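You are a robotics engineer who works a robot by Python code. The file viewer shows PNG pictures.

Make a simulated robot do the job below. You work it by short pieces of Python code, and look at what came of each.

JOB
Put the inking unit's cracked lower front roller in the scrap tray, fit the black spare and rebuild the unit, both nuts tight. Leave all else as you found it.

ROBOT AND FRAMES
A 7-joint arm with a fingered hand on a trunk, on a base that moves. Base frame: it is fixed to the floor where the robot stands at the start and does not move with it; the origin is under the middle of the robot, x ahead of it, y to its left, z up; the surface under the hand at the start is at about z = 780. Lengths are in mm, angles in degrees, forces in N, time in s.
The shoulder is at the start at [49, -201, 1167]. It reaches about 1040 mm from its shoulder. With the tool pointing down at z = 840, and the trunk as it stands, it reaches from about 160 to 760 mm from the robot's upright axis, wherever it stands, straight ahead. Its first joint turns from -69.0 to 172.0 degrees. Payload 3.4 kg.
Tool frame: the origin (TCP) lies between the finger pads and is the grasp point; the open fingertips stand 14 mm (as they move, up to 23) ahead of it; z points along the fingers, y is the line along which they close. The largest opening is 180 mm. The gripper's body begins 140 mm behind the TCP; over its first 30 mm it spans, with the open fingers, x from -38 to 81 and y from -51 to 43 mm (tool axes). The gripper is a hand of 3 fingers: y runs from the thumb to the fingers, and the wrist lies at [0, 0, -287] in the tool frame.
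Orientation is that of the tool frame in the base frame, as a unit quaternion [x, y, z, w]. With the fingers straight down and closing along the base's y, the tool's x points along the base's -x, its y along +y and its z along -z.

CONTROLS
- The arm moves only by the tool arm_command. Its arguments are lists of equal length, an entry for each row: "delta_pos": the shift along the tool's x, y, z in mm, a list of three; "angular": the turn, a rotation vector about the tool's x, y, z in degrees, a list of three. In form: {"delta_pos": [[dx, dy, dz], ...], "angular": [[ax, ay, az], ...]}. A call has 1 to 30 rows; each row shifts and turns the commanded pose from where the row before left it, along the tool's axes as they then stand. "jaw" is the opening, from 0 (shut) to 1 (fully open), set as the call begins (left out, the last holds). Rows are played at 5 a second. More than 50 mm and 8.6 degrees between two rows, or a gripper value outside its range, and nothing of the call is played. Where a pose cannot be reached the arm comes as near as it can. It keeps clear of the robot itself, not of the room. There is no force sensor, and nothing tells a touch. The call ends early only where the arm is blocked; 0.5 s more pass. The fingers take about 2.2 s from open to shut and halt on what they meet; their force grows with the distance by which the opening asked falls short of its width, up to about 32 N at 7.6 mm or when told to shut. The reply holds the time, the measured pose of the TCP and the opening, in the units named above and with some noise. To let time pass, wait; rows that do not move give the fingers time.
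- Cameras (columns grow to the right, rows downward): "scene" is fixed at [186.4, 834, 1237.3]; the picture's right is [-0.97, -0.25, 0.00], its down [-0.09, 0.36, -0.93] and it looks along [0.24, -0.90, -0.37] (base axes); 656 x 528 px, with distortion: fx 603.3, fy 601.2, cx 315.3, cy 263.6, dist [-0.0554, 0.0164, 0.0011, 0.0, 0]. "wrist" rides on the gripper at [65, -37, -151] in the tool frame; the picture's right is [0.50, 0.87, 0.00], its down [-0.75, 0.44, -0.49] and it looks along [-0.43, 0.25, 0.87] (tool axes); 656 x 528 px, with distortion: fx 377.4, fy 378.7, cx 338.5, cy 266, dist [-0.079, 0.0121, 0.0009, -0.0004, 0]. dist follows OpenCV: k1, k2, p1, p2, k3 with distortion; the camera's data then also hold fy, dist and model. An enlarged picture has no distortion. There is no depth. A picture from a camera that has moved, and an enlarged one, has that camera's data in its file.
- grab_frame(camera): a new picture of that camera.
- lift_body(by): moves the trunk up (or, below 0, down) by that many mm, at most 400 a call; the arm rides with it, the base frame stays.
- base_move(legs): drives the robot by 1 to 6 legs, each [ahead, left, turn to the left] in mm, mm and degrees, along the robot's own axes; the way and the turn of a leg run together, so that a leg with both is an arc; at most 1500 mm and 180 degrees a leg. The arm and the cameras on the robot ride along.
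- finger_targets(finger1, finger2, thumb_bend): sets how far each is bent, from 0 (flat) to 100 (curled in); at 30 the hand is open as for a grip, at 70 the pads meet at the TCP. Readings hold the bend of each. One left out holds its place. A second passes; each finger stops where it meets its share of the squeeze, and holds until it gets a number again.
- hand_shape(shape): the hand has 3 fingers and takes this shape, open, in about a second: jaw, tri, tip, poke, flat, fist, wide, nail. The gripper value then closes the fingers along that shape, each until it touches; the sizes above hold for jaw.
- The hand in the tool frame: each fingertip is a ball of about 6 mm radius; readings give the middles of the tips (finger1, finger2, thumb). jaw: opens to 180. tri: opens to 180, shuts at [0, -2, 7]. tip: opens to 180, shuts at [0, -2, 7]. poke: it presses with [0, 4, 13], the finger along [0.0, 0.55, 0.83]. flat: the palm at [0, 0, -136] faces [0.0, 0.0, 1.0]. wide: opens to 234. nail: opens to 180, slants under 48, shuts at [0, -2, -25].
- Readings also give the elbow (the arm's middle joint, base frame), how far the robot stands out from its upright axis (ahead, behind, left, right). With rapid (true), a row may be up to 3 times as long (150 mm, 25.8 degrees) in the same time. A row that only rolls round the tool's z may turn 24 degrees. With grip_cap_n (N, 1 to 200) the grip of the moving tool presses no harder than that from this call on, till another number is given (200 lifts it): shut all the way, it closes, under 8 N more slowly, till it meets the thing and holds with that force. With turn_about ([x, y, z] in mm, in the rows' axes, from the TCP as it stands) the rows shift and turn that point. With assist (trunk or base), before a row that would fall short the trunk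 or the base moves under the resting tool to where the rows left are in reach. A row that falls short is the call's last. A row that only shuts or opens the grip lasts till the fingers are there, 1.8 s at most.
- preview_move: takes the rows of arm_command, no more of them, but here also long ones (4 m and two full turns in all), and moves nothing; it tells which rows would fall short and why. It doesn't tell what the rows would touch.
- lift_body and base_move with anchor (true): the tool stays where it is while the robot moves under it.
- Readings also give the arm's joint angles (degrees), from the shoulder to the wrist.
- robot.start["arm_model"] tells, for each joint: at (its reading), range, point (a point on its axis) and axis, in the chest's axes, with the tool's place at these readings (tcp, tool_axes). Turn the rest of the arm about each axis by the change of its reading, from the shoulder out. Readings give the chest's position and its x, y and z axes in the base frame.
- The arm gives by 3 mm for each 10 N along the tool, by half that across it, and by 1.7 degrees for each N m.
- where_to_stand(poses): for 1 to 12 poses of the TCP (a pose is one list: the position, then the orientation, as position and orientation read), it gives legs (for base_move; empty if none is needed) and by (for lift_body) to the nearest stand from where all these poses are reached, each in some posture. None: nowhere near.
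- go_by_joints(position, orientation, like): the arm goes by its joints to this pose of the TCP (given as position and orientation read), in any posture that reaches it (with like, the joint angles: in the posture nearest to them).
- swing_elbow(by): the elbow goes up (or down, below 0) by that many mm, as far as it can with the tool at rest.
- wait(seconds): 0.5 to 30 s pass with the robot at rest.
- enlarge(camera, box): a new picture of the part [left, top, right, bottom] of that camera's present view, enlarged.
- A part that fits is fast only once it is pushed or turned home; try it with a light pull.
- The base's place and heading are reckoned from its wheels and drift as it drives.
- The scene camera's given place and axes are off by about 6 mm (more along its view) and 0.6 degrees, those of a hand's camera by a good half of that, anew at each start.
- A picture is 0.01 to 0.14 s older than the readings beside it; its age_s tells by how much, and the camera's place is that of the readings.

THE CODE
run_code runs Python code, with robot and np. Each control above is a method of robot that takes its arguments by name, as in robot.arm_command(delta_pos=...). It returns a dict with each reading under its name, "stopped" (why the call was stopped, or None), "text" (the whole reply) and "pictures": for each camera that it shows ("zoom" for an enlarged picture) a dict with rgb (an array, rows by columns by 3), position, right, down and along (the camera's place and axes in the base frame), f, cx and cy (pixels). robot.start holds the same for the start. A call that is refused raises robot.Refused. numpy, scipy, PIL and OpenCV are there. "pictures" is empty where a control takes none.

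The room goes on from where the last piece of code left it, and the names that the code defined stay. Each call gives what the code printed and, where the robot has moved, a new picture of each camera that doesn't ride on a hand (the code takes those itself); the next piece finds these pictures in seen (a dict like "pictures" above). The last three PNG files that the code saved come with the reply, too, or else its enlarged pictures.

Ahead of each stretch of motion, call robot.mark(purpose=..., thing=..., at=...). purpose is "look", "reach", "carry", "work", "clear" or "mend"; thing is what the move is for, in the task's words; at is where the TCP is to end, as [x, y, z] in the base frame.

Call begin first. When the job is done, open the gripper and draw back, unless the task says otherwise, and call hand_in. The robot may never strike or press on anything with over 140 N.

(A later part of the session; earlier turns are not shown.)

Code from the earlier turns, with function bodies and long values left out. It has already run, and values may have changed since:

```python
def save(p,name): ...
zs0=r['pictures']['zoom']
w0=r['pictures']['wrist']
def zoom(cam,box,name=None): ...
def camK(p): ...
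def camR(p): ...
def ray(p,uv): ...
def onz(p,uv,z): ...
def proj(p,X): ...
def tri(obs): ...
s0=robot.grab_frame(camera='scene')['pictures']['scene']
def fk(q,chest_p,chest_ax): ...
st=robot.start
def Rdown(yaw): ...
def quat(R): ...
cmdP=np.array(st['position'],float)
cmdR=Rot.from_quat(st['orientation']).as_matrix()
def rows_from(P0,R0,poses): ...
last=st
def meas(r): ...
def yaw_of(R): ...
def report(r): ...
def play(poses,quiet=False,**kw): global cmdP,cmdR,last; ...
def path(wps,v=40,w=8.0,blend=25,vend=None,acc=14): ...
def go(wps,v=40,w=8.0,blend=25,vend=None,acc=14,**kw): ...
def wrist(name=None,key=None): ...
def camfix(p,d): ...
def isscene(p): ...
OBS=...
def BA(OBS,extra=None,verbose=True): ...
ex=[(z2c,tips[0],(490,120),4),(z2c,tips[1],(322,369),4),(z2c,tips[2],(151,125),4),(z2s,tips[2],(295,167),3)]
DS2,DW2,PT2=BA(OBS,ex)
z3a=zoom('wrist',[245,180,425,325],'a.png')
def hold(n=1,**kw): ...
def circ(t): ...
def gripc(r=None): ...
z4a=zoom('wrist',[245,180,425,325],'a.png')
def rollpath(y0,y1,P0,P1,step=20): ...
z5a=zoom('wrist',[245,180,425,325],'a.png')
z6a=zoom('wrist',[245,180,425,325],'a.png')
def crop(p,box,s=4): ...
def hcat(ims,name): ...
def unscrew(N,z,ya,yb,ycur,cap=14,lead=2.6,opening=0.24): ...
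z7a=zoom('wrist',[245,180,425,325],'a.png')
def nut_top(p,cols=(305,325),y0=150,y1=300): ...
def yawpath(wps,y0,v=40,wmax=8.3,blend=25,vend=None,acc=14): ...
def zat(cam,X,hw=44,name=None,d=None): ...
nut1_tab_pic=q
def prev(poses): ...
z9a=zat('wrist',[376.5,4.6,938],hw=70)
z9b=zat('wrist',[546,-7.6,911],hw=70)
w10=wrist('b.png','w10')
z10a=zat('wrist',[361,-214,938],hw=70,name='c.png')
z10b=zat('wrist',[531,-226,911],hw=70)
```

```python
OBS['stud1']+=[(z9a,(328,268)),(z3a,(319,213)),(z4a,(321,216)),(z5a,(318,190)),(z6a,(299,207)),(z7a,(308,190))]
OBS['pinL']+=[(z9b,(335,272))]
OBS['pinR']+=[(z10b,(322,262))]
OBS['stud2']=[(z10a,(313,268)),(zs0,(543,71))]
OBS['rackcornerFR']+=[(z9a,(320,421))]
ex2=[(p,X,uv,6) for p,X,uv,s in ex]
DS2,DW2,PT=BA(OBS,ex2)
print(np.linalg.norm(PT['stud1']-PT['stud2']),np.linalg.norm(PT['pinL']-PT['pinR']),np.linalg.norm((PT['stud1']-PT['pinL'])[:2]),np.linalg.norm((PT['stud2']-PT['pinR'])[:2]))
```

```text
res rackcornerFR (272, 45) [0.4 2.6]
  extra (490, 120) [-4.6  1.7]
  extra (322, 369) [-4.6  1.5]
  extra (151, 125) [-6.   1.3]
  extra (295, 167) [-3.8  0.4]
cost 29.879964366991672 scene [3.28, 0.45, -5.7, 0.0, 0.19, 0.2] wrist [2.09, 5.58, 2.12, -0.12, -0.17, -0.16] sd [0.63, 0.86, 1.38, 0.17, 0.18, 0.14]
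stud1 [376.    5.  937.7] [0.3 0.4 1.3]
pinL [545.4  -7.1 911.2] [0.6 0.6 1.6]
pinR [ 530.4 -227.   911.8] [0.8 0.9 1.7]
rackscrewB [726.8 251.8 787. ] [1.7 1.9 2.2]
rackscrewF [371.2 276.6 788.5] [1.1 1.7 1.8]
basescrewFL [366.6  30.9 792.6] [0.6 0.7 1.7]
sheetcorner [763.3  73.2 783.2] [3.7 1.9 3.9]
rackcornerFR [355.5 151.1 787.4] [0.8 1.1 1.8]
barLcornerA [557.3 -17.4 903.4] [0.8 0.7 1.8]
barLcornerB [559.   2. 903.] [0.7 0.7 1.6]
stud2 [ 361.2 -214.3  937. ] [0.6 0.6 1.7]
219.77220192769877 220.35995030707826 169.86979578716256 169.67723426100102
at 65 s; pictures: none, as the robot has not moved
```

```python
N2=np.array([361.0,-214.7])
r=play(yawpath([(N2[0],N2[1],934.5,-12)],5,v=20,acc=8))
p0=zoom('scene',[326,168,414,239]); q=zoom('wrist',[245,180,425,325],'a.png')
P,R=meas(last); 
assert np.linalg.norm(P[:2]-N2)<3
robot.mark(purpose='work',thing='far nut',at=[361,-214.5,937])
r=hold(1,jaw=0.0,grip_cap_n=200); c=gripc()
r=play(rollpath(-12,33,cmdP,cmdP,15)+rollpath(33,318,cmdP,cmdP+[0,0,1.5],23.8)); gripc()
p1=zoom('scene',[326,168,414,239])
hcat([crop(p,(230,200,430,400),3) for p in (p0,p1)],'b.png')
```

```text
t 66.3 P [ 360.2 -215.   935.8] err [-0.8 -0.3  1.3] rerr [-0.22, 0.14, 0.07] yaw -11.9 gap 45.8 bend [60.0, 60.0, 60.0] stopped None
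   tips [[25.2, 14.2, 7.3], [-24.8, 13.6, 7.1], [0.3, -28.6, 7.0]] q [102.5, 66.0, -88.4, 129.5, -82.8, 94.8, 165.7]
t 67.9 P [ 359.2 -214.5  935.6] err [-1.8  0.2  1.1] rerr [-0.22, 0.14, 0.18] yaw -11.8 gap 25.9 bend [66.0, 65.0, 64.0] stopped None
   tips [[13.7, 7.9, 5.9], [-15.4, 9.2, 6.9], [-0.4, -17.6, 6.1]] q [102.4, 66.2, -88.4, 129.5, -82.8, 94.8, 165.5]
   grip centre tool [-1.3 -0.5  6.3] r 17.1 base [ 360.3 -215.3  929.3]
t 71.5 P [ 359.8 -214.   935.3] err [-1.2  0.7 -0.7] rerr [0.0, 0.0, -0.2] yaw -42.2 gap 25.9 bend [66.0, 65.0, 64.0] stopped None
   tips [[13.4, 8.5, 5.4], [-15.8, 9.9, 6.4], [0.0, -16.0, 5.2]] q [94.5, 65.9, -78.7, 129.7, -83.9, 98.4, -163.7]
   grip centre tool [-1.6  0.8  5.7] r 16.9 base [ 361.5 -214.5  929.6]
at 71 s; pictures: scene, a.png, b.png
```

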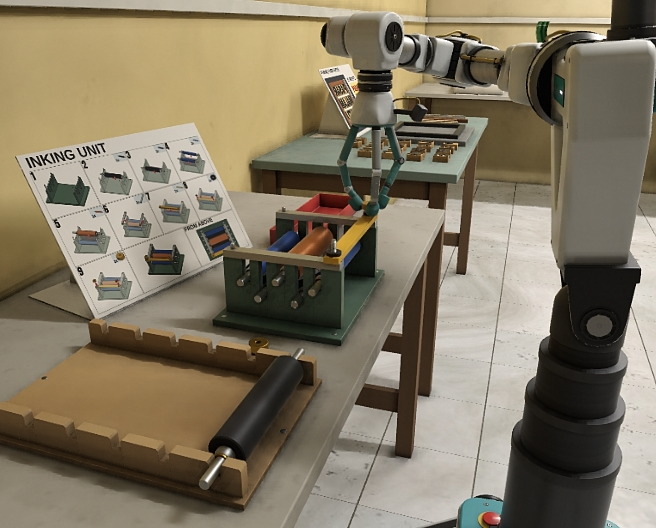

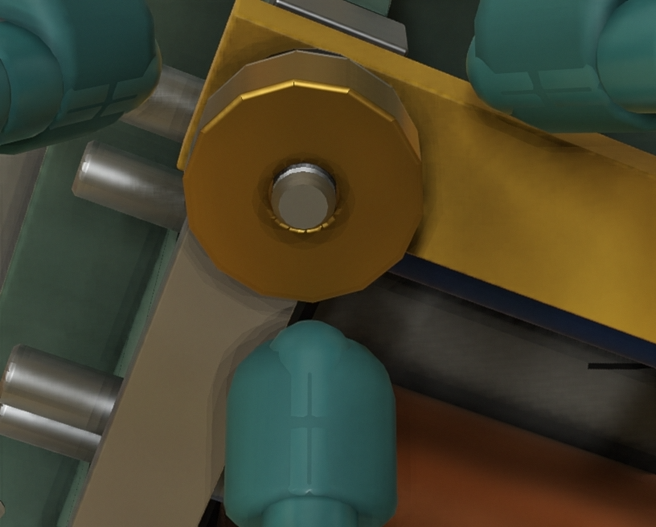

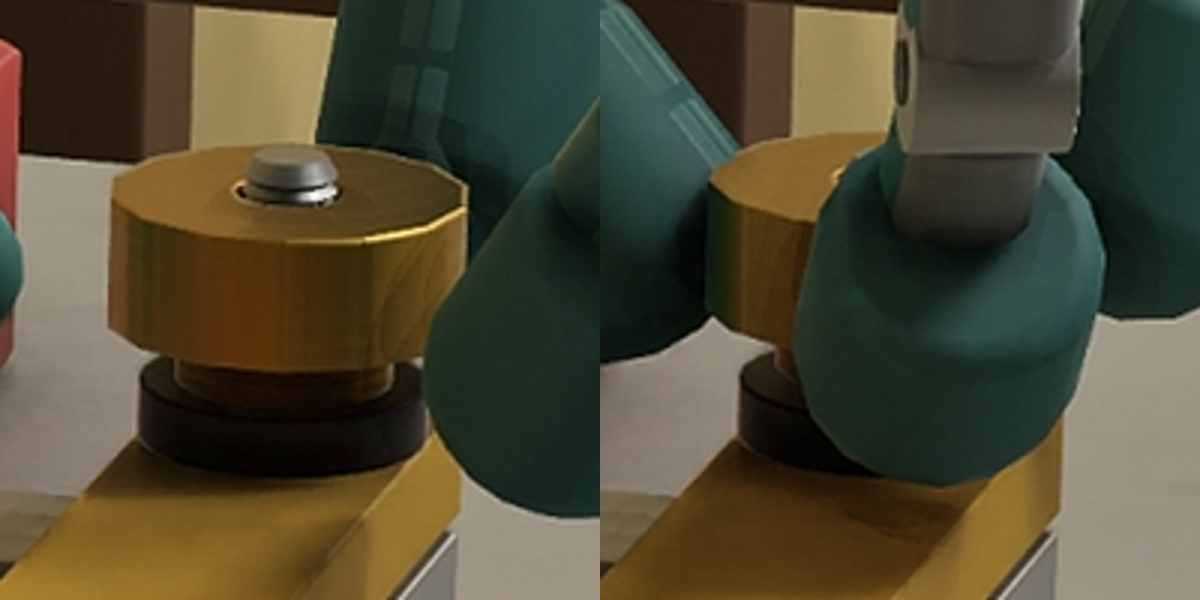

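```python
def nut_top2(p,cols=(286,296),y0=180,y1=300):
    a=np.asarray(p['rgb']).astype(float)[y0:y1,cols[0]:cols[1]].mean(1);Rr,G,B=a.T
    m=(Rr>90)&(G/Rr>0.6)&(G/Rr<0.85)&(B/Rr<0.4)
    for i in range(len(m)-5):
        if m[i:i+5].all(): return y0+i
h=[nut_top2(p0),nut_top2(p1)];print(h)
zn=935.6; ims=[]
for k in range(3):
    r=unscrew(N2,zn,-12,318,318); zn+=1.15
    p=zoom('scene',[326,168,414,239]); h.append(nut_top2(p)); ims.append(crop(p,(240,190,360,390),2)); print(h)
    if h[-1] is None or not 2<=h[-2]-h[-1]<=7: break
hcat(ims,'b.png'); q=zoom('wrist',[245,180,425,325],'a.png')
```

```text
[252, 248]
t 80.5 P [ 361.7 -215.6  938.9] err [ 0.7 -0.9  0.7] rerr [-0.04, -0.11, 0.06] yaw -41.9 gap 24.6 bend [65.0, 65.0, 65.0] stopped None
   tips [[15.4, 9.1, 7.7], [-15.7, 8.6, 6.9], [0.1, -17.7, 6.9]] q [95.5, 65.9, -79.2, 129.5, -83.4, 98.5, -163.9]
   grip centre tool [-0.   0.1  7.2] r 17.8 base [ 361.8 -215.5  931.7]
[252, 248, 243]
t 89.3 P [ 361.4 -215.4  940.4] err [ 0.4 -0.7  1. ] rerr [0.07, -0.15, 0.06] yaw -41.9 gap 24.7 bend [65.0, 65.0, 64.0] stopped None
   tips [[15.7, 8.8, 6.2], [-14.9, 9.0, 6.7], [-0.3, -16.8, 7.0]] q [95.2, 65.7, -78.8, 129.4, -83.5, 98.7, -163.9]
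   grip centre tool [0.3 0.6 6.6] r 17.4 base [ 361.6 -214.7  933.8]
[252, 248, 243, 239]
t 98.3 P [ 360.3 -214.4  941.6] err [-0.7  0.3  1.1] rerr [0.0, 0.0, 0.16] yaw -41.8 gap 24.2 bend [66.0, 64.0, 65.0] stopped None
   tips [[14.4, 9.6, 6.6], [-16.0, 10.2, 7.2], [0.1, -16.9, 5.9]] q [95.0, 65.8, -78.3, 129.5, -83.2, 99.1, -163.9]
   grip centre tool [-1.   0.8  6.6] r 17.7 base [ 361.6 -214.5  935. ]
[252, 248, 243, 239, 235]
at 98 s; pictures: scene, b.png, a.png
```

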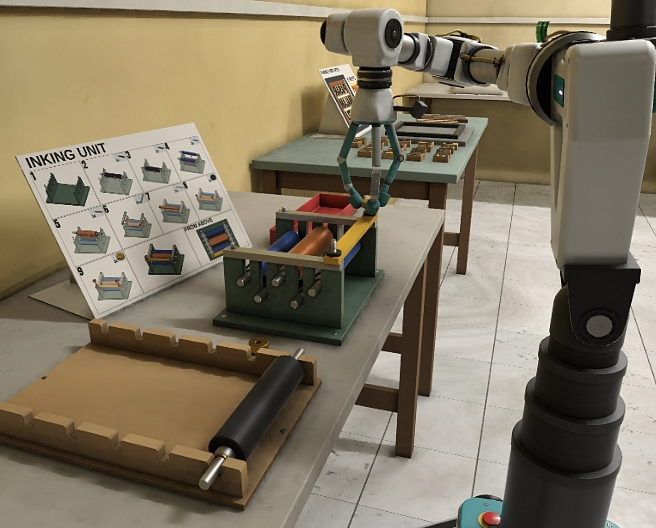

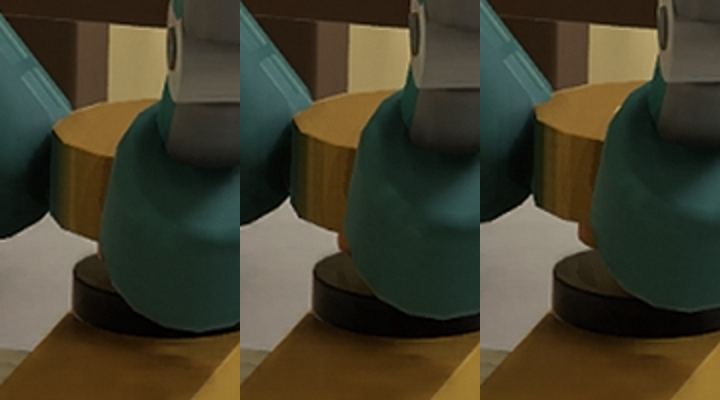

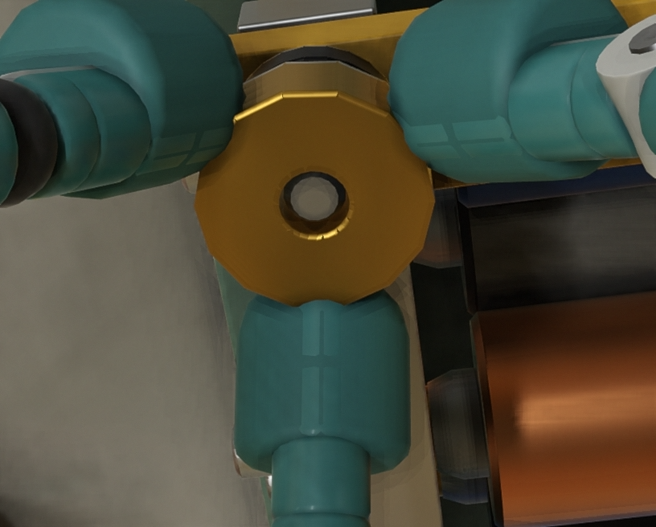

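```python
r=unscrew(N2,939.2,-12,318,318,lead=3.0)
p=zoom('scene',[326,168,414,239]); h.append(nut_top2(p)); print(h); hcat([ims[-1],crop(p,(240,190,360,390),2)],'b.png'); q=zoom('wrist',[245,180,425,325],'a.png')
```

```text
t 107.1 P [ 360.7 -214.3  944. ] err [-0.3  0.4  1.8] rerr [0.07, -0.15, -0.09] yaw -42.1 gap 24.4 bend [65.0, 65.0, 64.0] stopped None
   tips [[15.4, 9.0, 7.1], [-15.0, 10.0, 7.2], [0.7, -18.1, 6.0]] q [96.2, 65.8, -78.7, 129.5, -82.6, 99.1, -163.6]
   grip centre tool [-0.1 -0.1  6.8] r 18.0 base [ 360.7 -214.5  937.2]
[252, 248, 243, 239, 235, 225]
at 107 s; pictures: scene, b.png, a.png
```

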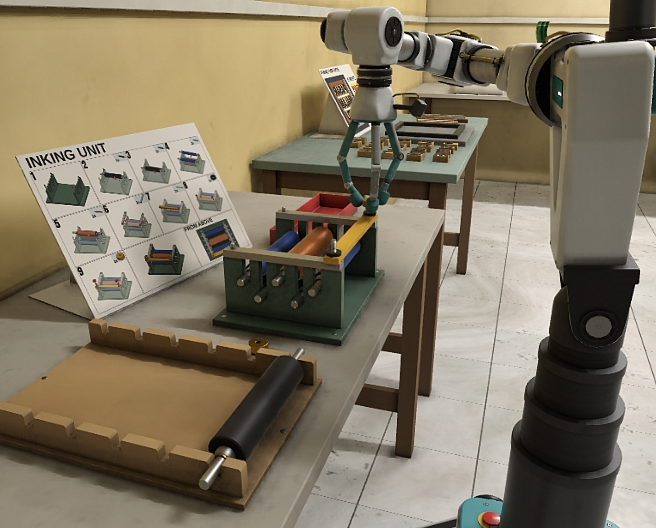

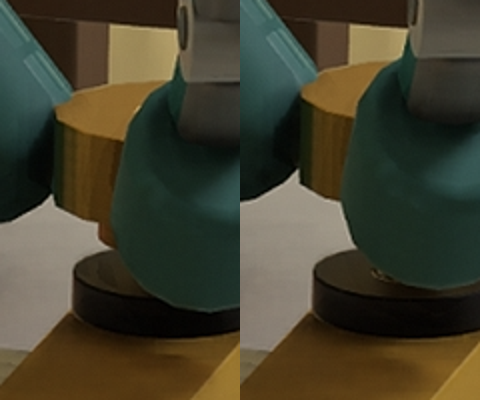

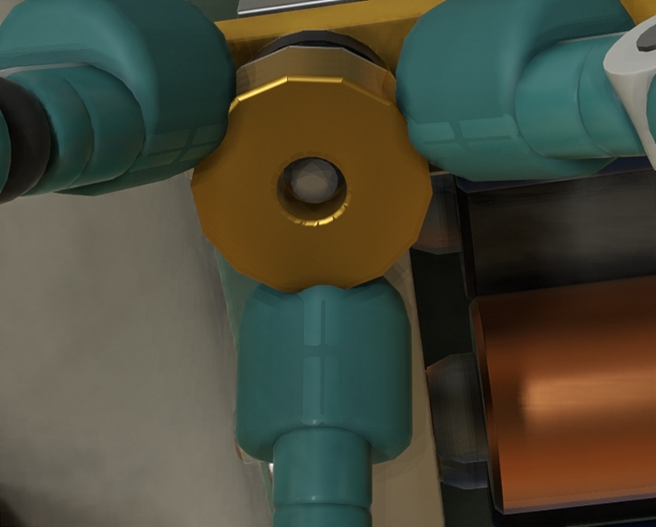

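```python
W10=camfix(w10,DW2);S0=camfix(s0,DS2);ZS0=camfix(zs0,DS2)
print('edge',[onz(W10,uv,780).round(0).tolist() for uv in [(316,3),(400,88),(480,168)]],[onz(S0,uv,780).round(0).tolist() for uv in [(443,211),(400,310),(290,515),(230,190),(0,300)]])
print('tray corner',tri([(W10,(143,180)),(S0,(317,221))]))
for z in (815,820,825,830):print(z,[onz(W10,uv,z).round(0).tolist() for uv in [(143,180),(2,82)]],[onz(ZS0,uv,z).round(0).tolist() for uv in [(388,43),(506,53),(235,153)]])
print('tray foot',onz(ZS0,(505,93),780))
print('sheet',[onz(W10,uv,783).round(0).tolist() for uv in [(117,287),(308,443)]],[onz(S0,uv,782).round(0).tolist() for uv in [(96,318),(256,250)]])
print(proj(S0,[[385,-335,790],[360,-340,790],[345,-340,790],[540,83,790],[610,78,790],[405,92,790]]))
```

```text
edge [[280.0, -288.0, 780.0], [292.0, -192.0, 780.0], [302.0, -83.0, 780.0]] [[251.0, -735.0, 780.0], [283.0, -106.0, 780.0], [326.0, 394.0, 780.0], [881.0, -788.0, 780.0], [984.0, 44.0, 780.0]]
tray corner (array([ 478.4, -330.3,  849.3]), [13.708088059209434, 13.708088059209292])
815 [[482.0, -339.0, 815.0], [470.0, -472.0, 815.0]] [[580.0, -691.0, 815.0], [474.0, -686.0, 815.0], [609.0, -367.0, 815.0]]
820 [[479.0, -338.0, 820.0], [467.0, -469.0, 820.0]] [[575.0, -673.0, 820.0], [470.0, -668.0, 820.0], [604.0, -353.0, 820.0]]
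825 [[476.0, -336.0, 825.0], [465.0, -465.0, 825.0]] [[570.0, -655.0, 825.0], [467.0, -650.0, 825.0], [599.0, -339.0, 825.0]]
830 [[473.0, -335.0, 830.0], [462.0, -462.0, 830.0]] [[566.0, -637.0, 830.0], [463.0, -632.0, 830.0], [594.0, -325.0, 830.0]]
tray foot [ 473.2 -684.   780. ]
sheet [[638.0, -328.0, 783.0], [747.0, 5.0, 783.0]] [[770.0, 64.0, 782.0], [624.0, -317.0, 782.0]]
[[366.1 254. ]
 [378.3 254.3]
 [385.4 254.9]
 [217.4 336.8]
 [177.8 329.6]
 [299.7 351.2]]
at 107 s; pictures: none, as the robot has not moved
```

```python
robot.mark(purpose='carry',thing='far nut',at=[350,-335,797])
pp=[(cmdP+[0,0,d],cmdR) for d in (4,10,19,32)]
sv=(cmdP.copy(),cmdR.copy());cmdP,cmdR=pp[-1]
pp+=yawpath([(352,-325,968,285),(350,-335,870,240),(350,-335,803,236)],318,v=40,vend=7)
cmdP,cmdR=sv
prev(pp[:30])
r=play(pp); gripc()
q=zoom('wrist',[245,180,425,325],'b.png'); p=zat('scene',[350,-335,800],name='a.png')
```

```text
every row is in reach
t 111.1 P [ 349.1 -335.4  806.8] err [-0.9 -0.4  3.8] rerr [-0.05, 0.1, 0.1] yaw -123.9 gap 24.6 bend [65.0, 65.0, 64.0] stopped None
   tips [[14.4, 8.0, 6.8], [-14.7, 7.5, 6.8], [-0.9, -19.3, 6.6]] q [78.7, 86.3, -84.3, 126.2, -97.8, 81.9, -105.7]
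   grip centre tool [ 0.  -1.9  6.7] r 17.4 base [ 347.5 -334.3  800.1]
at 111 s; pictures: scene, b.png, a.png
```

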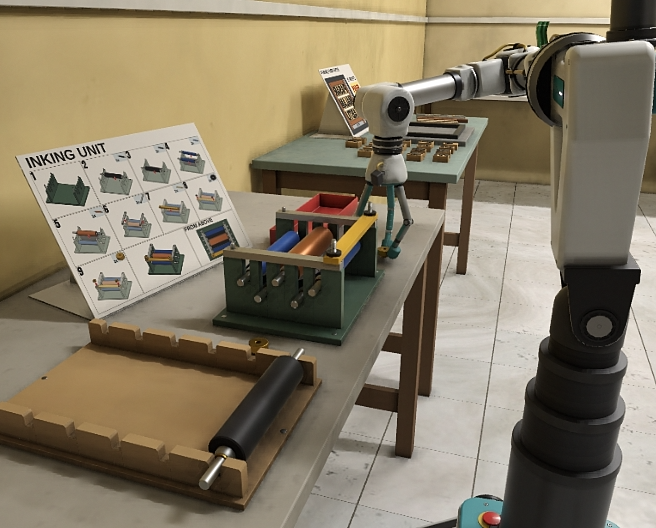

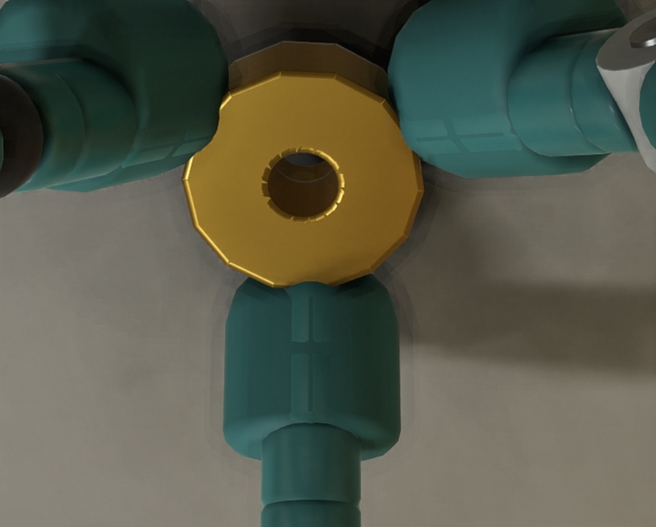

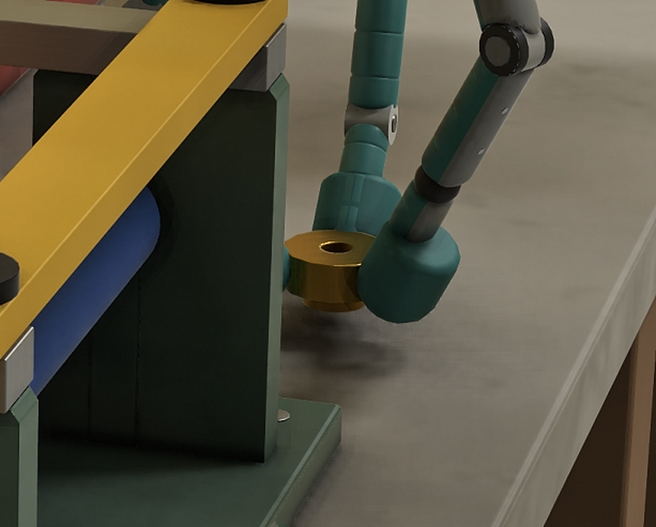

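```python
r=play([(np.r_[cmdP[:2],z],cmdR) for z in (798.5,795.5,793.5,793.5)]); c=gripc()
p1=zat('scene',[350,-335,800])
robot.mark(purpose='clear',thing='far nut',at=[350,-335,900])
r=hold(1,jaw=0.24)
p2=zat('scene',[350,-335,800]); hcat([crop(p,(260,200,470,380),2) for p in (p1,p2)],'a.png')
nut2_tab_pic=zoom('wrist',[245,180,425,325],'b.png')
```

```text
t 112.1 P [ 351.2 -335.3  798.2] err [ 1.2 -0.3  4.7] rerr [-0.15, 0.05, 0.21] yaw -123.8 gap 25.0 bend [66.0, 65.0, 64.0] stopped None
   tips [[14.1, 8.2, 7.1], [-14.7, 7.5, 6.8], [-0.9, -19.3, 6.6]] q [77.8, 86.0, -84.9, 126.0, -98.8, 80.8, -105.5]
   grip centre tool [-0.1 -1.9  6.8] r 17.4 base [ 349.6 -334.3  791.4]
t 113.3 P [ 350.8 -333.9  796.6] err [0.8 1.1 3.1] rerr [-0.15, 0.05, 0.21] yaw -123.8 gap 43.4 bend [61.0, 60.0, 60.0] stopped None
   tips [[23.7, 13.3, 6.9], [-24.9, 14.9, 8.3], [-0.3, -28.4, 6.8]] q [77.6, 85.9, -84.9, 126.1, -99.0, 80.6, -105.3]
at 113 s; pictures: scene, a.png, b.png
```

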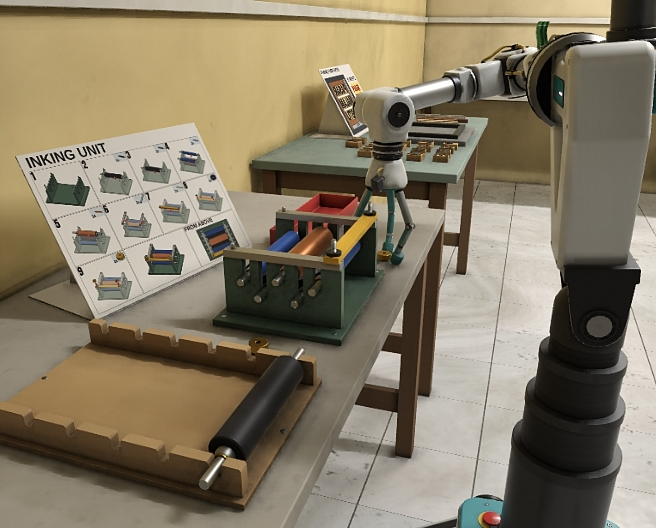

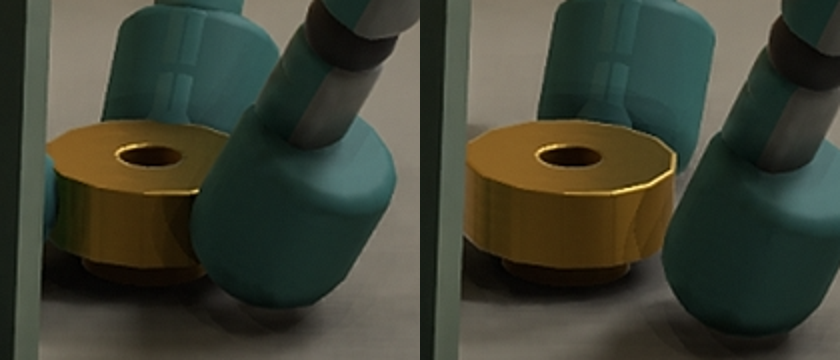

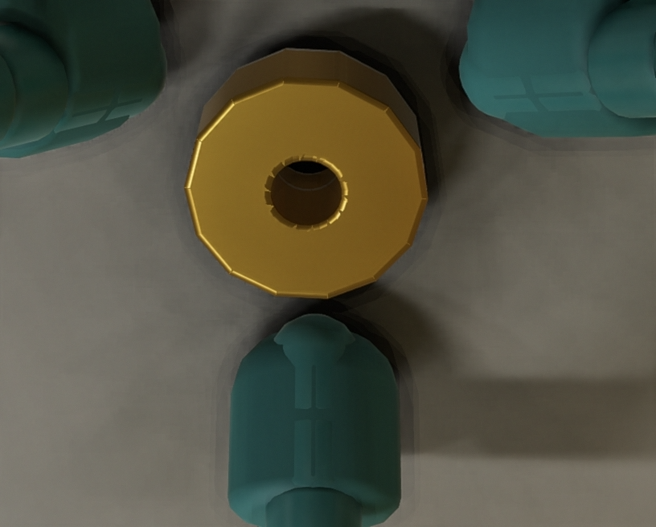

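```python
print(onz(camfix(nut2_tab_pic,DW2),(306,190),796.5),onz(camfix(nut1_tab_pic,DW2),(299,183),796.5))
NUT2_TAB=np.array([349.8,-334.3,798.0])
robot.mark(purpose='reach',thing='far spacer',at=[361,-214.5,924])
r=play(yawpath([(350,-335,900,236),(351,-325,972,236),(361.2,-214.5,972,236),(361.2,-214.5,923,236)],236,v=40,vend=6,blend=20))
p=zoom('scene',[326,178,414,249],'a.png'); q=zoom('wrist',[245,180,425,325],'b.png')
```

```text
[ 348.2 -332.5  796.5] [469.9  91.8 796.5]
t 115.9 P [ 359.5 -213.   925.9] err [-1.7  1.5  2.9] rerr [-0.15, 0.05, 0.21] yaw -123.8 gap 43.4 bend [61.0, 60.0, 60.0] stopped None
   tips [[23.7, 13.3, 6.9], [-24.9, 14.9, 8.3], [-0.3, -28.4, 6.8]] q [96.3, 66.1, -81.5, 130.0, -84.2, 97.1, -81.9]
at 116 s; pictures: scene, a.png, b.png
```

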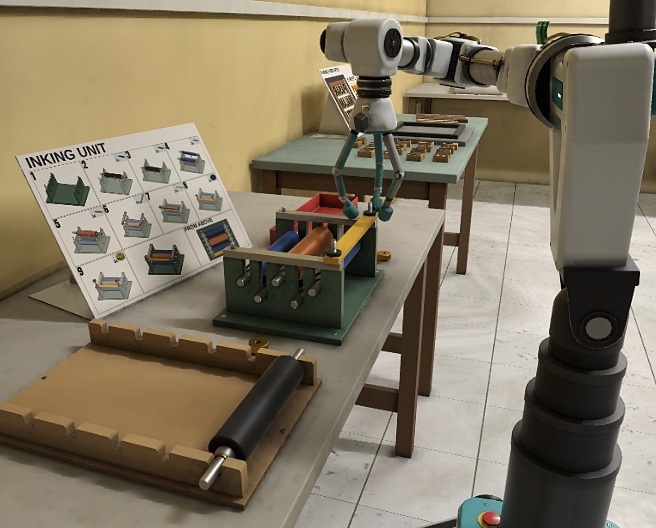

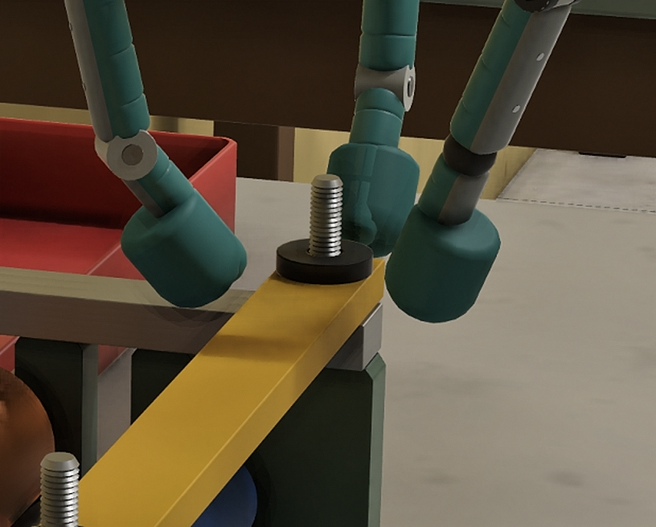

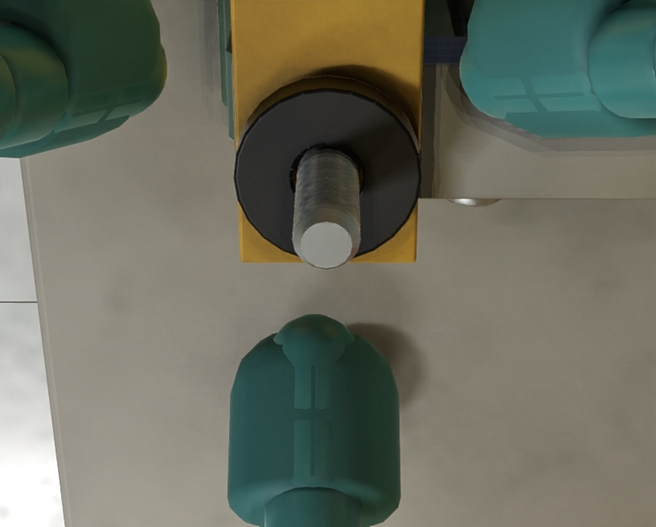

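```python
r=play([(cmdP+[1.3,-0.8,-1.3],cmdR)]*2)
r=hold(1,jaw=0.0,grip_cap_n=8); gripc()
p1=zoom('scene',[326,178,414,249]); q1=zoom('wrist',[245,180,425,325],'b.png')
hcat([crop(p1,(200,150,460,340),3)],'a.png')
```

```text
t 116.5 P [ 359.7 -213.9  924.4] err [-2.8  1.4  2.7] rerr [-0.15, 0.05, 0.21] yaw -123.8 gap 43.4 bend [61.0, 60.0, 60.0] stopped None
   tips [[23.7, 13.3, 6.9], [-24.9, 14.9, 8.3], [-0.3, -28.4, 6.8]] q [96.0, 66.3, -81.5, 129.8, -84.5, 96.9, -82.3]
t 118.3 P [ 360.  -215.9  926.2] err [-2.5 -0.6  4.5] rerr [-0.15, 0.05, 0.21] yaw -123.8 gap 22.0 bend [66.0, 67.0, 65.0] stopped None
   tips [[13.6, 8.6, 6.9], [-13.3, 7.0, 7.5], [-0.9, -16.2, 5.9]] q [96.2, 66.2, -81.4, 129.7, -84.4, 97.1, -82.3]
   grip centre tool [ 0.6 -0.5  6.8] r 15.8 base [ 360.  -215.1  919.4]
at 118 s; pictures: scene, b.png, a.png
```

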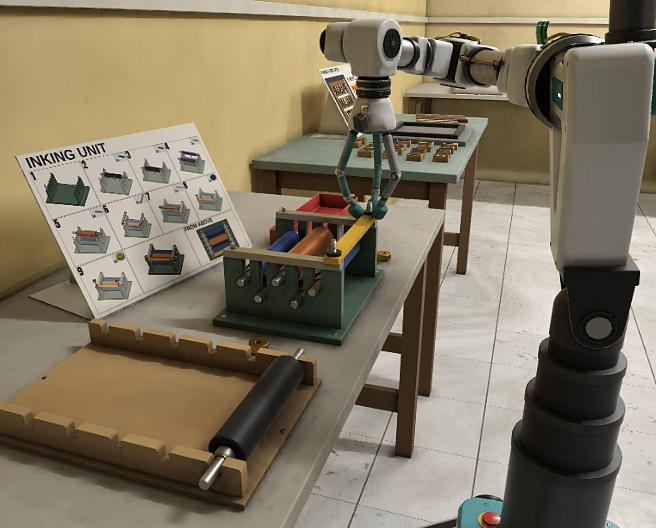

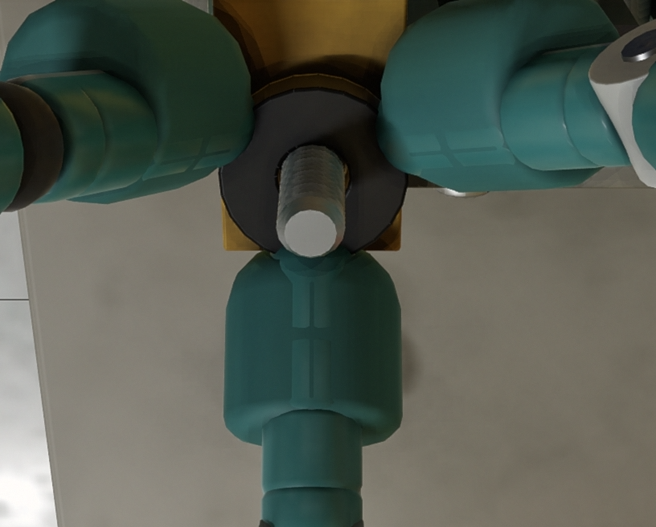

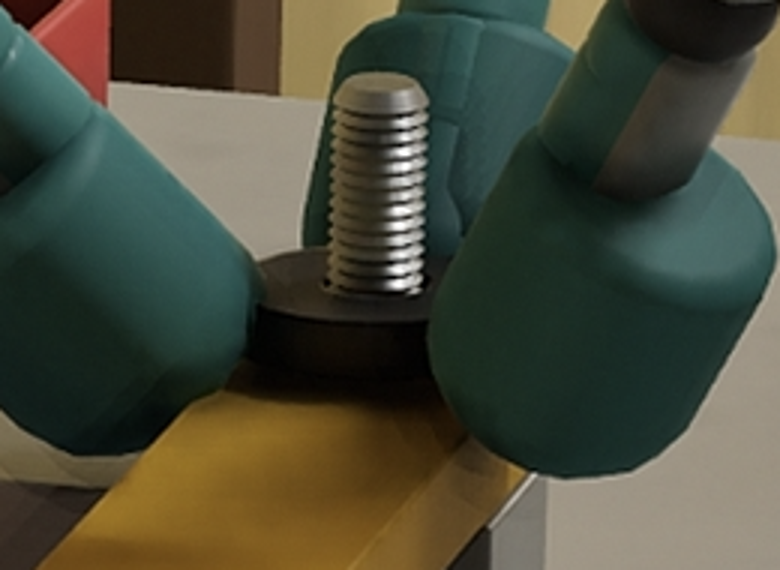

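```python
robot.mark(purpose='carry',thing='far spacer',at=[349.5,-334,808])
b=cmdP+[-0.8,0,0]
r=play([(b+[0,0,d],cmdR) for d in (3,7,12)]); gripc()
p1=zoom('scene',[326,178,414,249]); q1=zoom('wrist',[245,180,425,325],'b.png')
hcat([crop(p1,(200,120,460,310),3)],'a.png')
```

```text
t 119.5 P [ 360.9 -215.6  935.5] err [-0.8 -0.3  1.8] rerr [0.0, 0.0, 0.21] yaw -123.8 gap 20.7 bend [67.0, 67.0, 65.0] stopped None
   tips [[13.3, 7.0, 7.1], [-11.2, 7.6, 7.4], [-0.9, -16.2, 5.9]] q [96.9, 66.0, -80.7, 129.6, -83.2, 98.0, -82.2]
   grip centre tool [ 0.8 -1.3  6.8] r 15.0 base [ 360.3 -214.2  928.7]
at 119 s; pictures: scene, b.png, a.png
```

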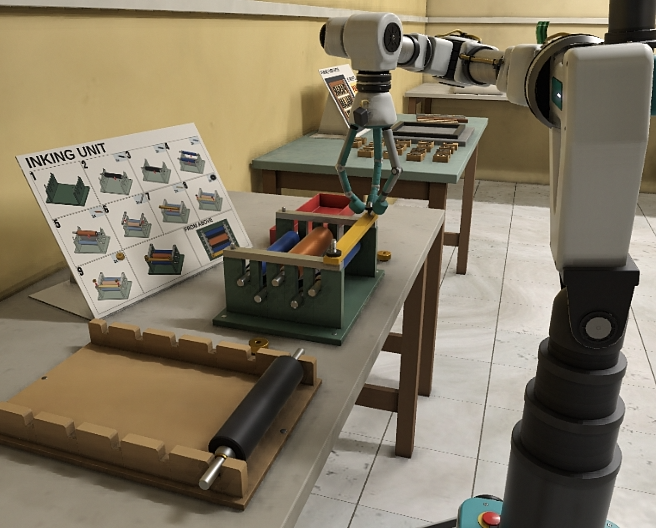

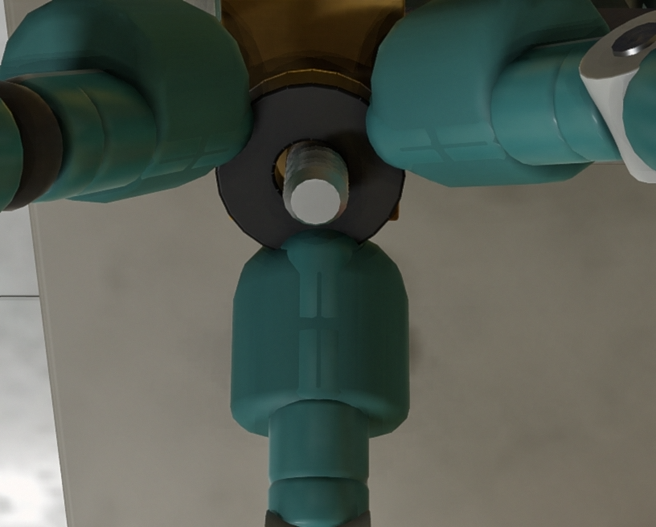

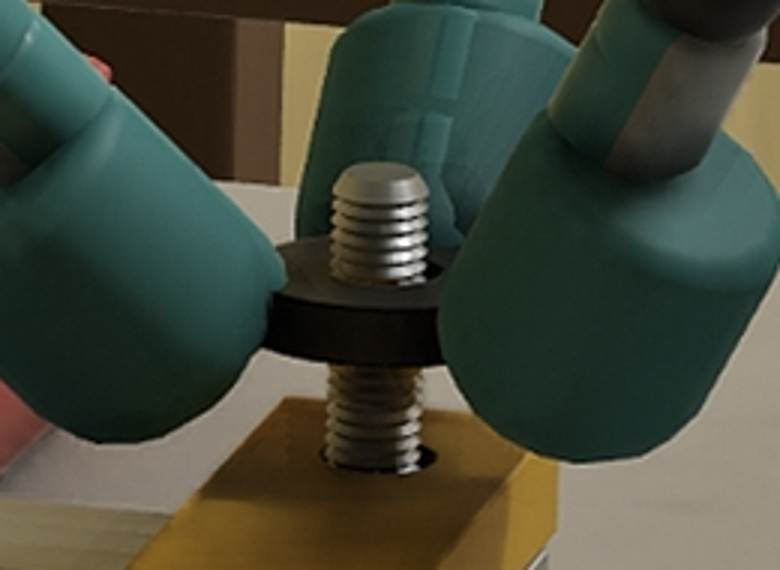

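```python
def chain(pp,wps,y0,**kw):
    global cmdP,cmdR
    sv=(cmdP.copy(),cmdR.copy());cmdP,cmdR=np.array(pp[-1][0],float),pp[-1][1]
    out=pp+yawpath(wps,y0,**kw);cmdP,cmdR=sv;return out
pp=[(cmdP+[0,0,d],cmdR) for d in (6,14,25)]
r=play(chain(pp,[(351,-325,962,236),(349.5,-333.5,880,236),(349.5,-333.5,815,236)],236,v=35,vend=6,blend=20)); gripc()
p1=zat('scene',[350,-335,805]); q1=zoom('wrist',[245,180,425,325],'b.png')
hcat([crop(p1,(220,170,480,360),3)],'a.png')
```

```text
t 122.5 P [ 347.4 -335.3  817.5] err [-2.1 -1.8  2.5] rerr [0.0, 0.0, 0.21] yaw -123.8 gap 21.5 bend [67.0, 67.0, 65.0] stopped None
   tips [[12.0, 5.9, 6.5], [-13.9, 6.3, 6.9], [0.9, -17.1, 7.3]] q [81.2, 86.9, -84.6, 127.1, -96.5, 83.5, -105.6]
   grip centre tool [-1.1 -2.   6.9] r 15.3 base [ 345.2 -335.1  810.6]
at 123 s; pictures: scene, b.png, a.png
```

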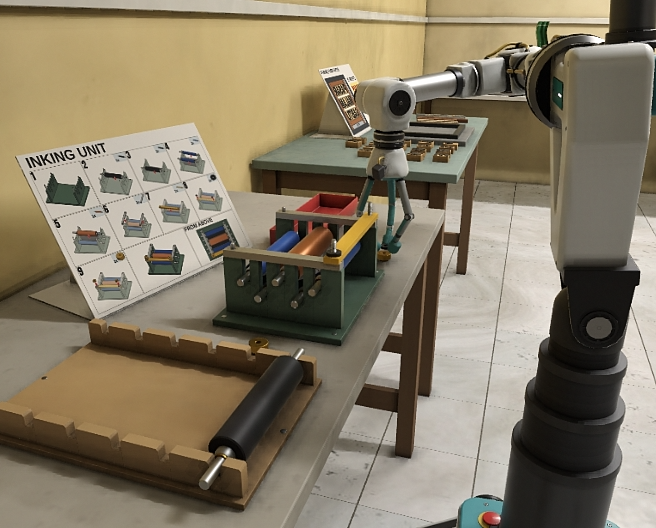

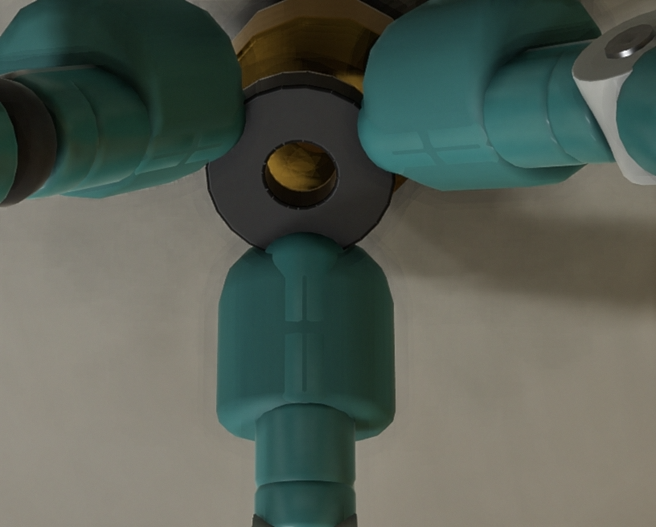

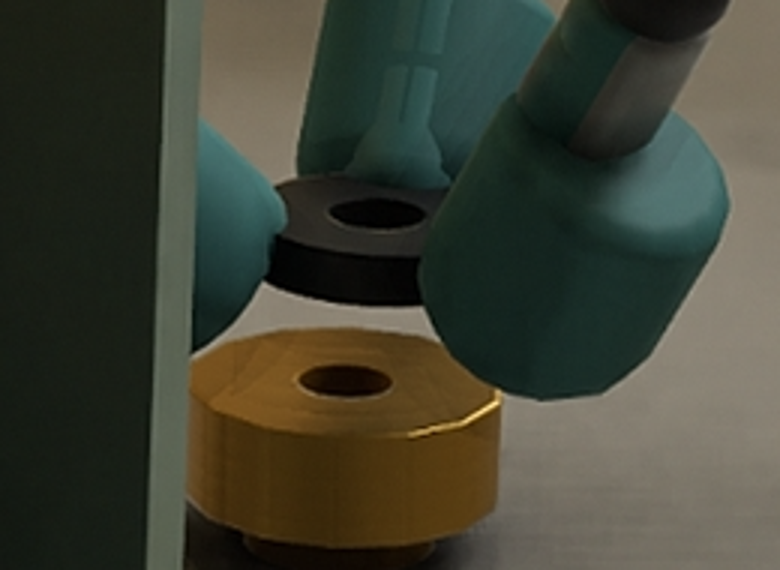

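```python
W=lambda p: camfix(p,DW2)
S=lambda p: camfix(p,DS2)
a=tri([(W(q1),(301,168)),(S(p1),(220+378/3,170+213/3))]);b=tri([(W(q1),(311,115)),(S(p1),(220+346/3,170+381/3))]);print(a,b,a[0]-b[0])
print(tri([(W(nut2_tab_pic),(306,190)),(S(p1),(220+346/3,170+381/3))]))
P,R=meas(last);print(R.T@(a[0]-P))
```

```text
(array([ 345.5, -331.6,  814.1]), [1.0379576729217956, 1.0379576729218356]) (array([ 347.1, -330.9,  797.6]), [0.48440413427519025, 0.4844041342752892]) [-1.6 -0.7 16.6]
(array([ 347.5, -332.5,  796.9]), [0.7057687995207387, 0.7057687995207648])
[ 2.  -3.7  3.4]
at 123 s; pictures: none, as the robot has not moved
```

```python
RC=np.array([[0.5,0.866,0],[-0.754,0.4355,-0.4918],[-0.426,0.246,0.8707]])
# exact mount from the start readings
RCT=camR(w0)@meas(st)[1]; TC=meas(st)[1].T@(np.array(w0['position'])-meas(st)[0]); print(np.round(RCT,4).tolist(),TC)
def tcp_of(p):
    R=camR(p).T@RCT;return np.array(p['position'])-R@TC,R
print(tcp_of(q1)[0],q1['age_s'],p1['age_s'])
q2=zoom('wrist',[245,150,425,295],'b.png');p2=zat('scene',[350,-335,805]);print(tcp_of(q2)[0]);hcat([crop(p2,(220,170,480,360),3)],'a.png')
print(proj(S(p2),np.array(last['fingertips'])@R.T+P)*3-np.array([660,510]))
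```

```text
[[0.5027, 0.8645, 0.0029], [-0.752, 0.439, -0.4917], [-0.4264, 0.245, 0.8707]] [  65.   -35.9 -151.6]
[ 347.6 -332.1  819. ] 0.024 0.035
[ 347.6 -332.1  819. ]
[[216.6 243. ]
 [401.9 184.4]
 [480.2 288.6]]
at 123 s; pictures: b.png, a.png
```

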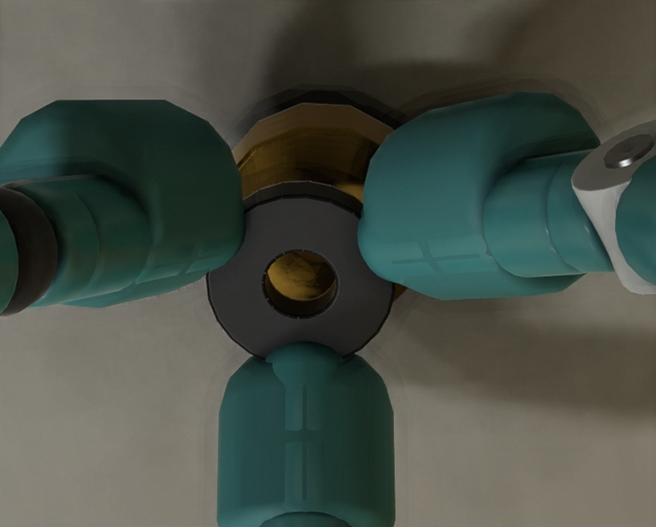

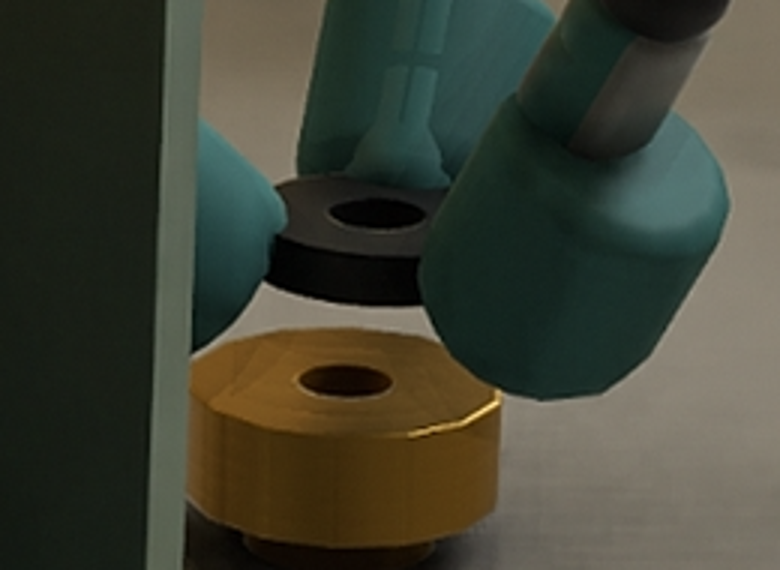

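```python
b=cmdP+[1.8,0.3,0]
r=play([(b+[0,0,-d],cmdR) for d in (5,9,11,11)])
p2=zat('scene',[350,-335,805]);hcat([crop(p2,(220,190,480,380),3)],'a.png');q2=zoom('wrist',[245,180,425,325],'b.png');print(tcp_of(q2)[0])
```

```text
t 123.9 P [ 351.8 -335.6  808.8] err [ 0.5 -2.4  4.8] rerr [-0.26, -0.01, 0.05] yaw -123.9 gap 22.0 bend [67.0, 67.0, 64.0] stopped None
   tips [[12.0, 5.9, 6.5], [-13.2, 5.0, 5.6], [-0.4, -16.1, 5.9]] q [80.2, 86.2, -85.0, 126.4, -97.6, 82.5, -105.4]
[ 350.1 -333.1  809.6]
at 124 s; pictures: scene, a.png, b.png
```

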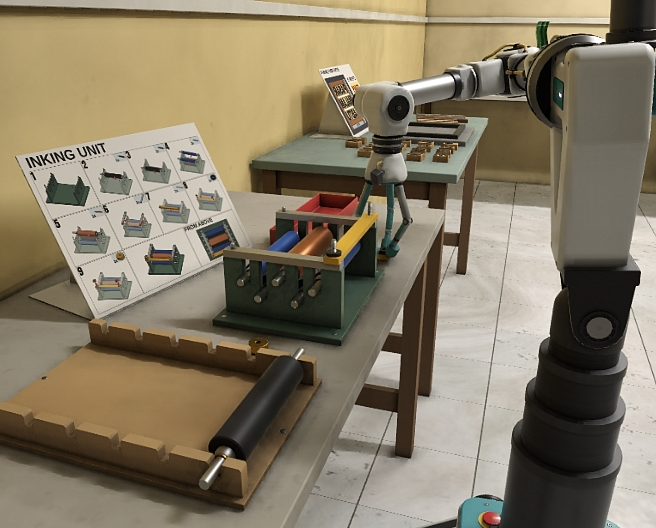

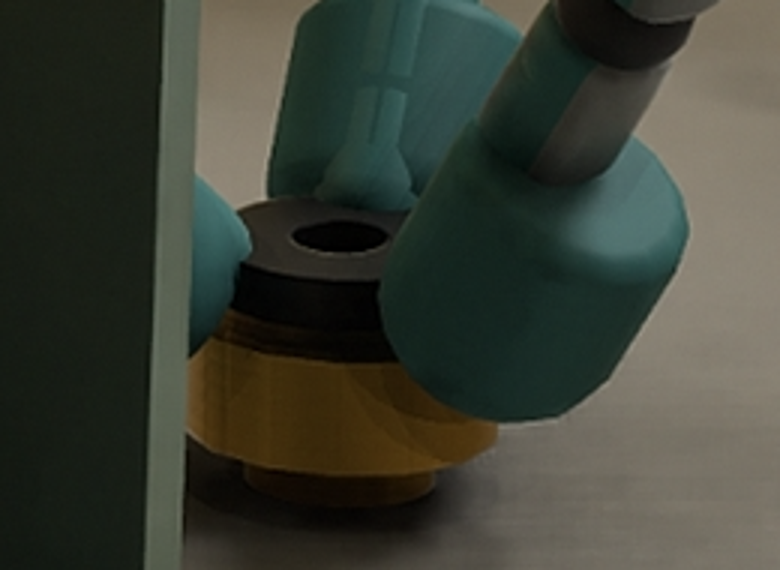

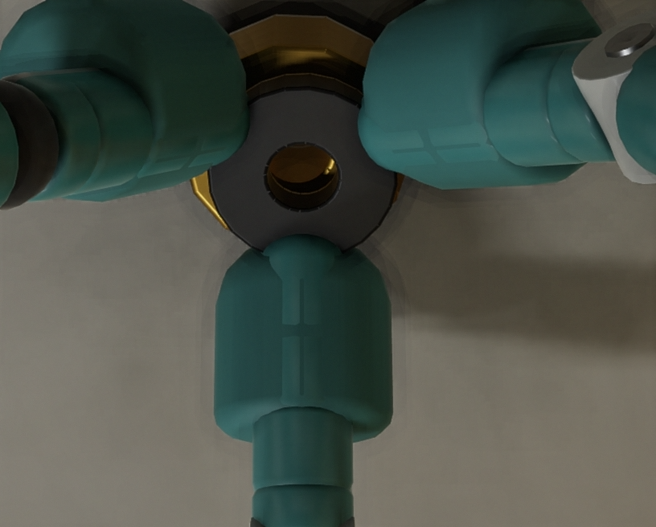

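```python
robot.mark(purpose='clear',thing='far spacer',at=[350,-334,900])
r=play([(cmdP+[0,0,1.5],cmdR)]*4,jaw=0.22)
p2=zat('scene',[350,-335,805]);hcat([crop(p2,(220,190,480,380),3)],'a.png');sp2_pic=zoom('wrist',[245,180,425,325],'b.png');print(tcp_of(sp2_pic)[0])
```

```text
t 125.2 P [ 350.3 -333.9  808.3] err [-1.  -0.7  2.8] rerr [-0.15, 0.05, 0.21] yaw -123.8 gap 38.7 bend [61.0, 61.0, 62.0] stopped None
   tips [[22.4, 13.8, 6.8], [-23.0, 14.5, 6.9], [-0.5, -26.0, 6.5]] q [80.1, 86.3, -85.1, 126.6, -97.5, 82.3, -105.4]
[ 349.2 -332.   809.3]
at 125 s; pictures: scene, a.png, b.png
```

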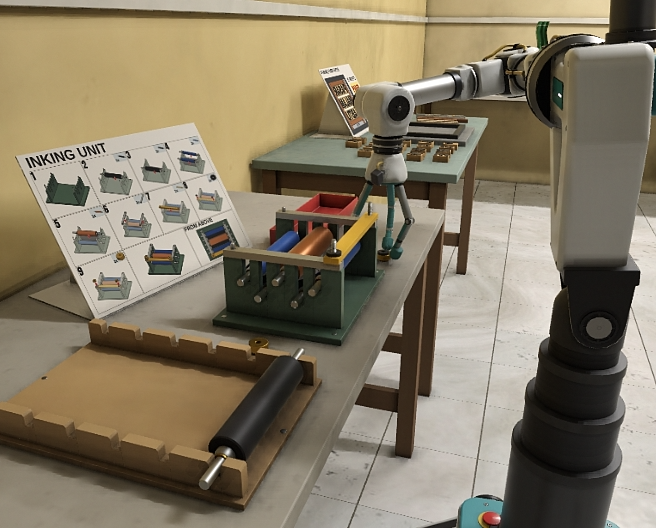

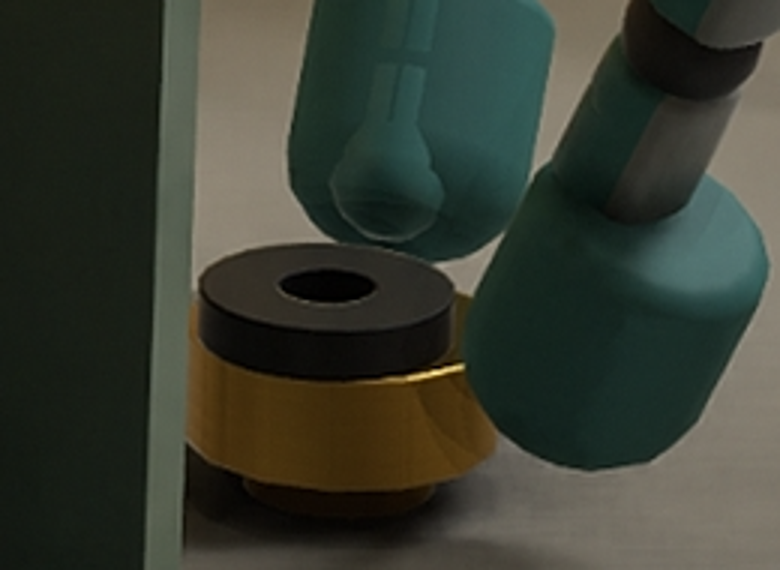

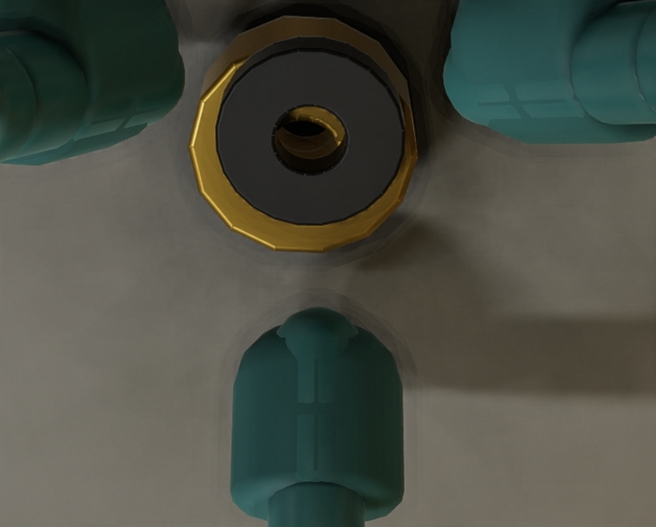

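```python
print(tri([(W(sp2_pic),(310,138)),(S(p2),(220+327/3,190+286/3))]))
SP2_TAB=tri([(W(sp2_pic),(310,138)),(S(p2),(220+327/3,190+286/3))])[0]
robot.mark(purpose='reach',thing='near spacer',at=[376,5,924])
r=play(yawpath([(350,-334,900,236),(352,-320,985,230),(376.5,4.6,985,176),(376.5,4.6,922,176)],236,v=45,vend=6,blend=20)+[(np.array([376.5,4.6,922]),Rdown(176))],jaw=0.24)
p=zoom('scene',[290,215,378,286],'a.png'); q=zoom('wrist',[245,180,425,325],'b.png');print(tcp_of(q)[0])
```

```text
(array([ 348.8, -328.5,  801.7]), [0.6541738378457427, 0.6541738378456389])
t 128.8 P [377.2   3.5 924.8] err [ 0.7 -1.1  2.8] rerr [0.0, 0.0, 0.33] yaw 176.3 gap 42.5 bend [60.0, 61.0, 60.0] stopped None
   tips [[24.7, 13.5, 8.1], [-23.3, 13.0, 7.7], [0.6, -27.9, 7.0]] q [100.5, 27.2, -87.6, 116.8, -84.3, 92.3, 3.5]
[375.3   5.1 924.7]
at 129 s; pictures: scene, a.png, b.png
```

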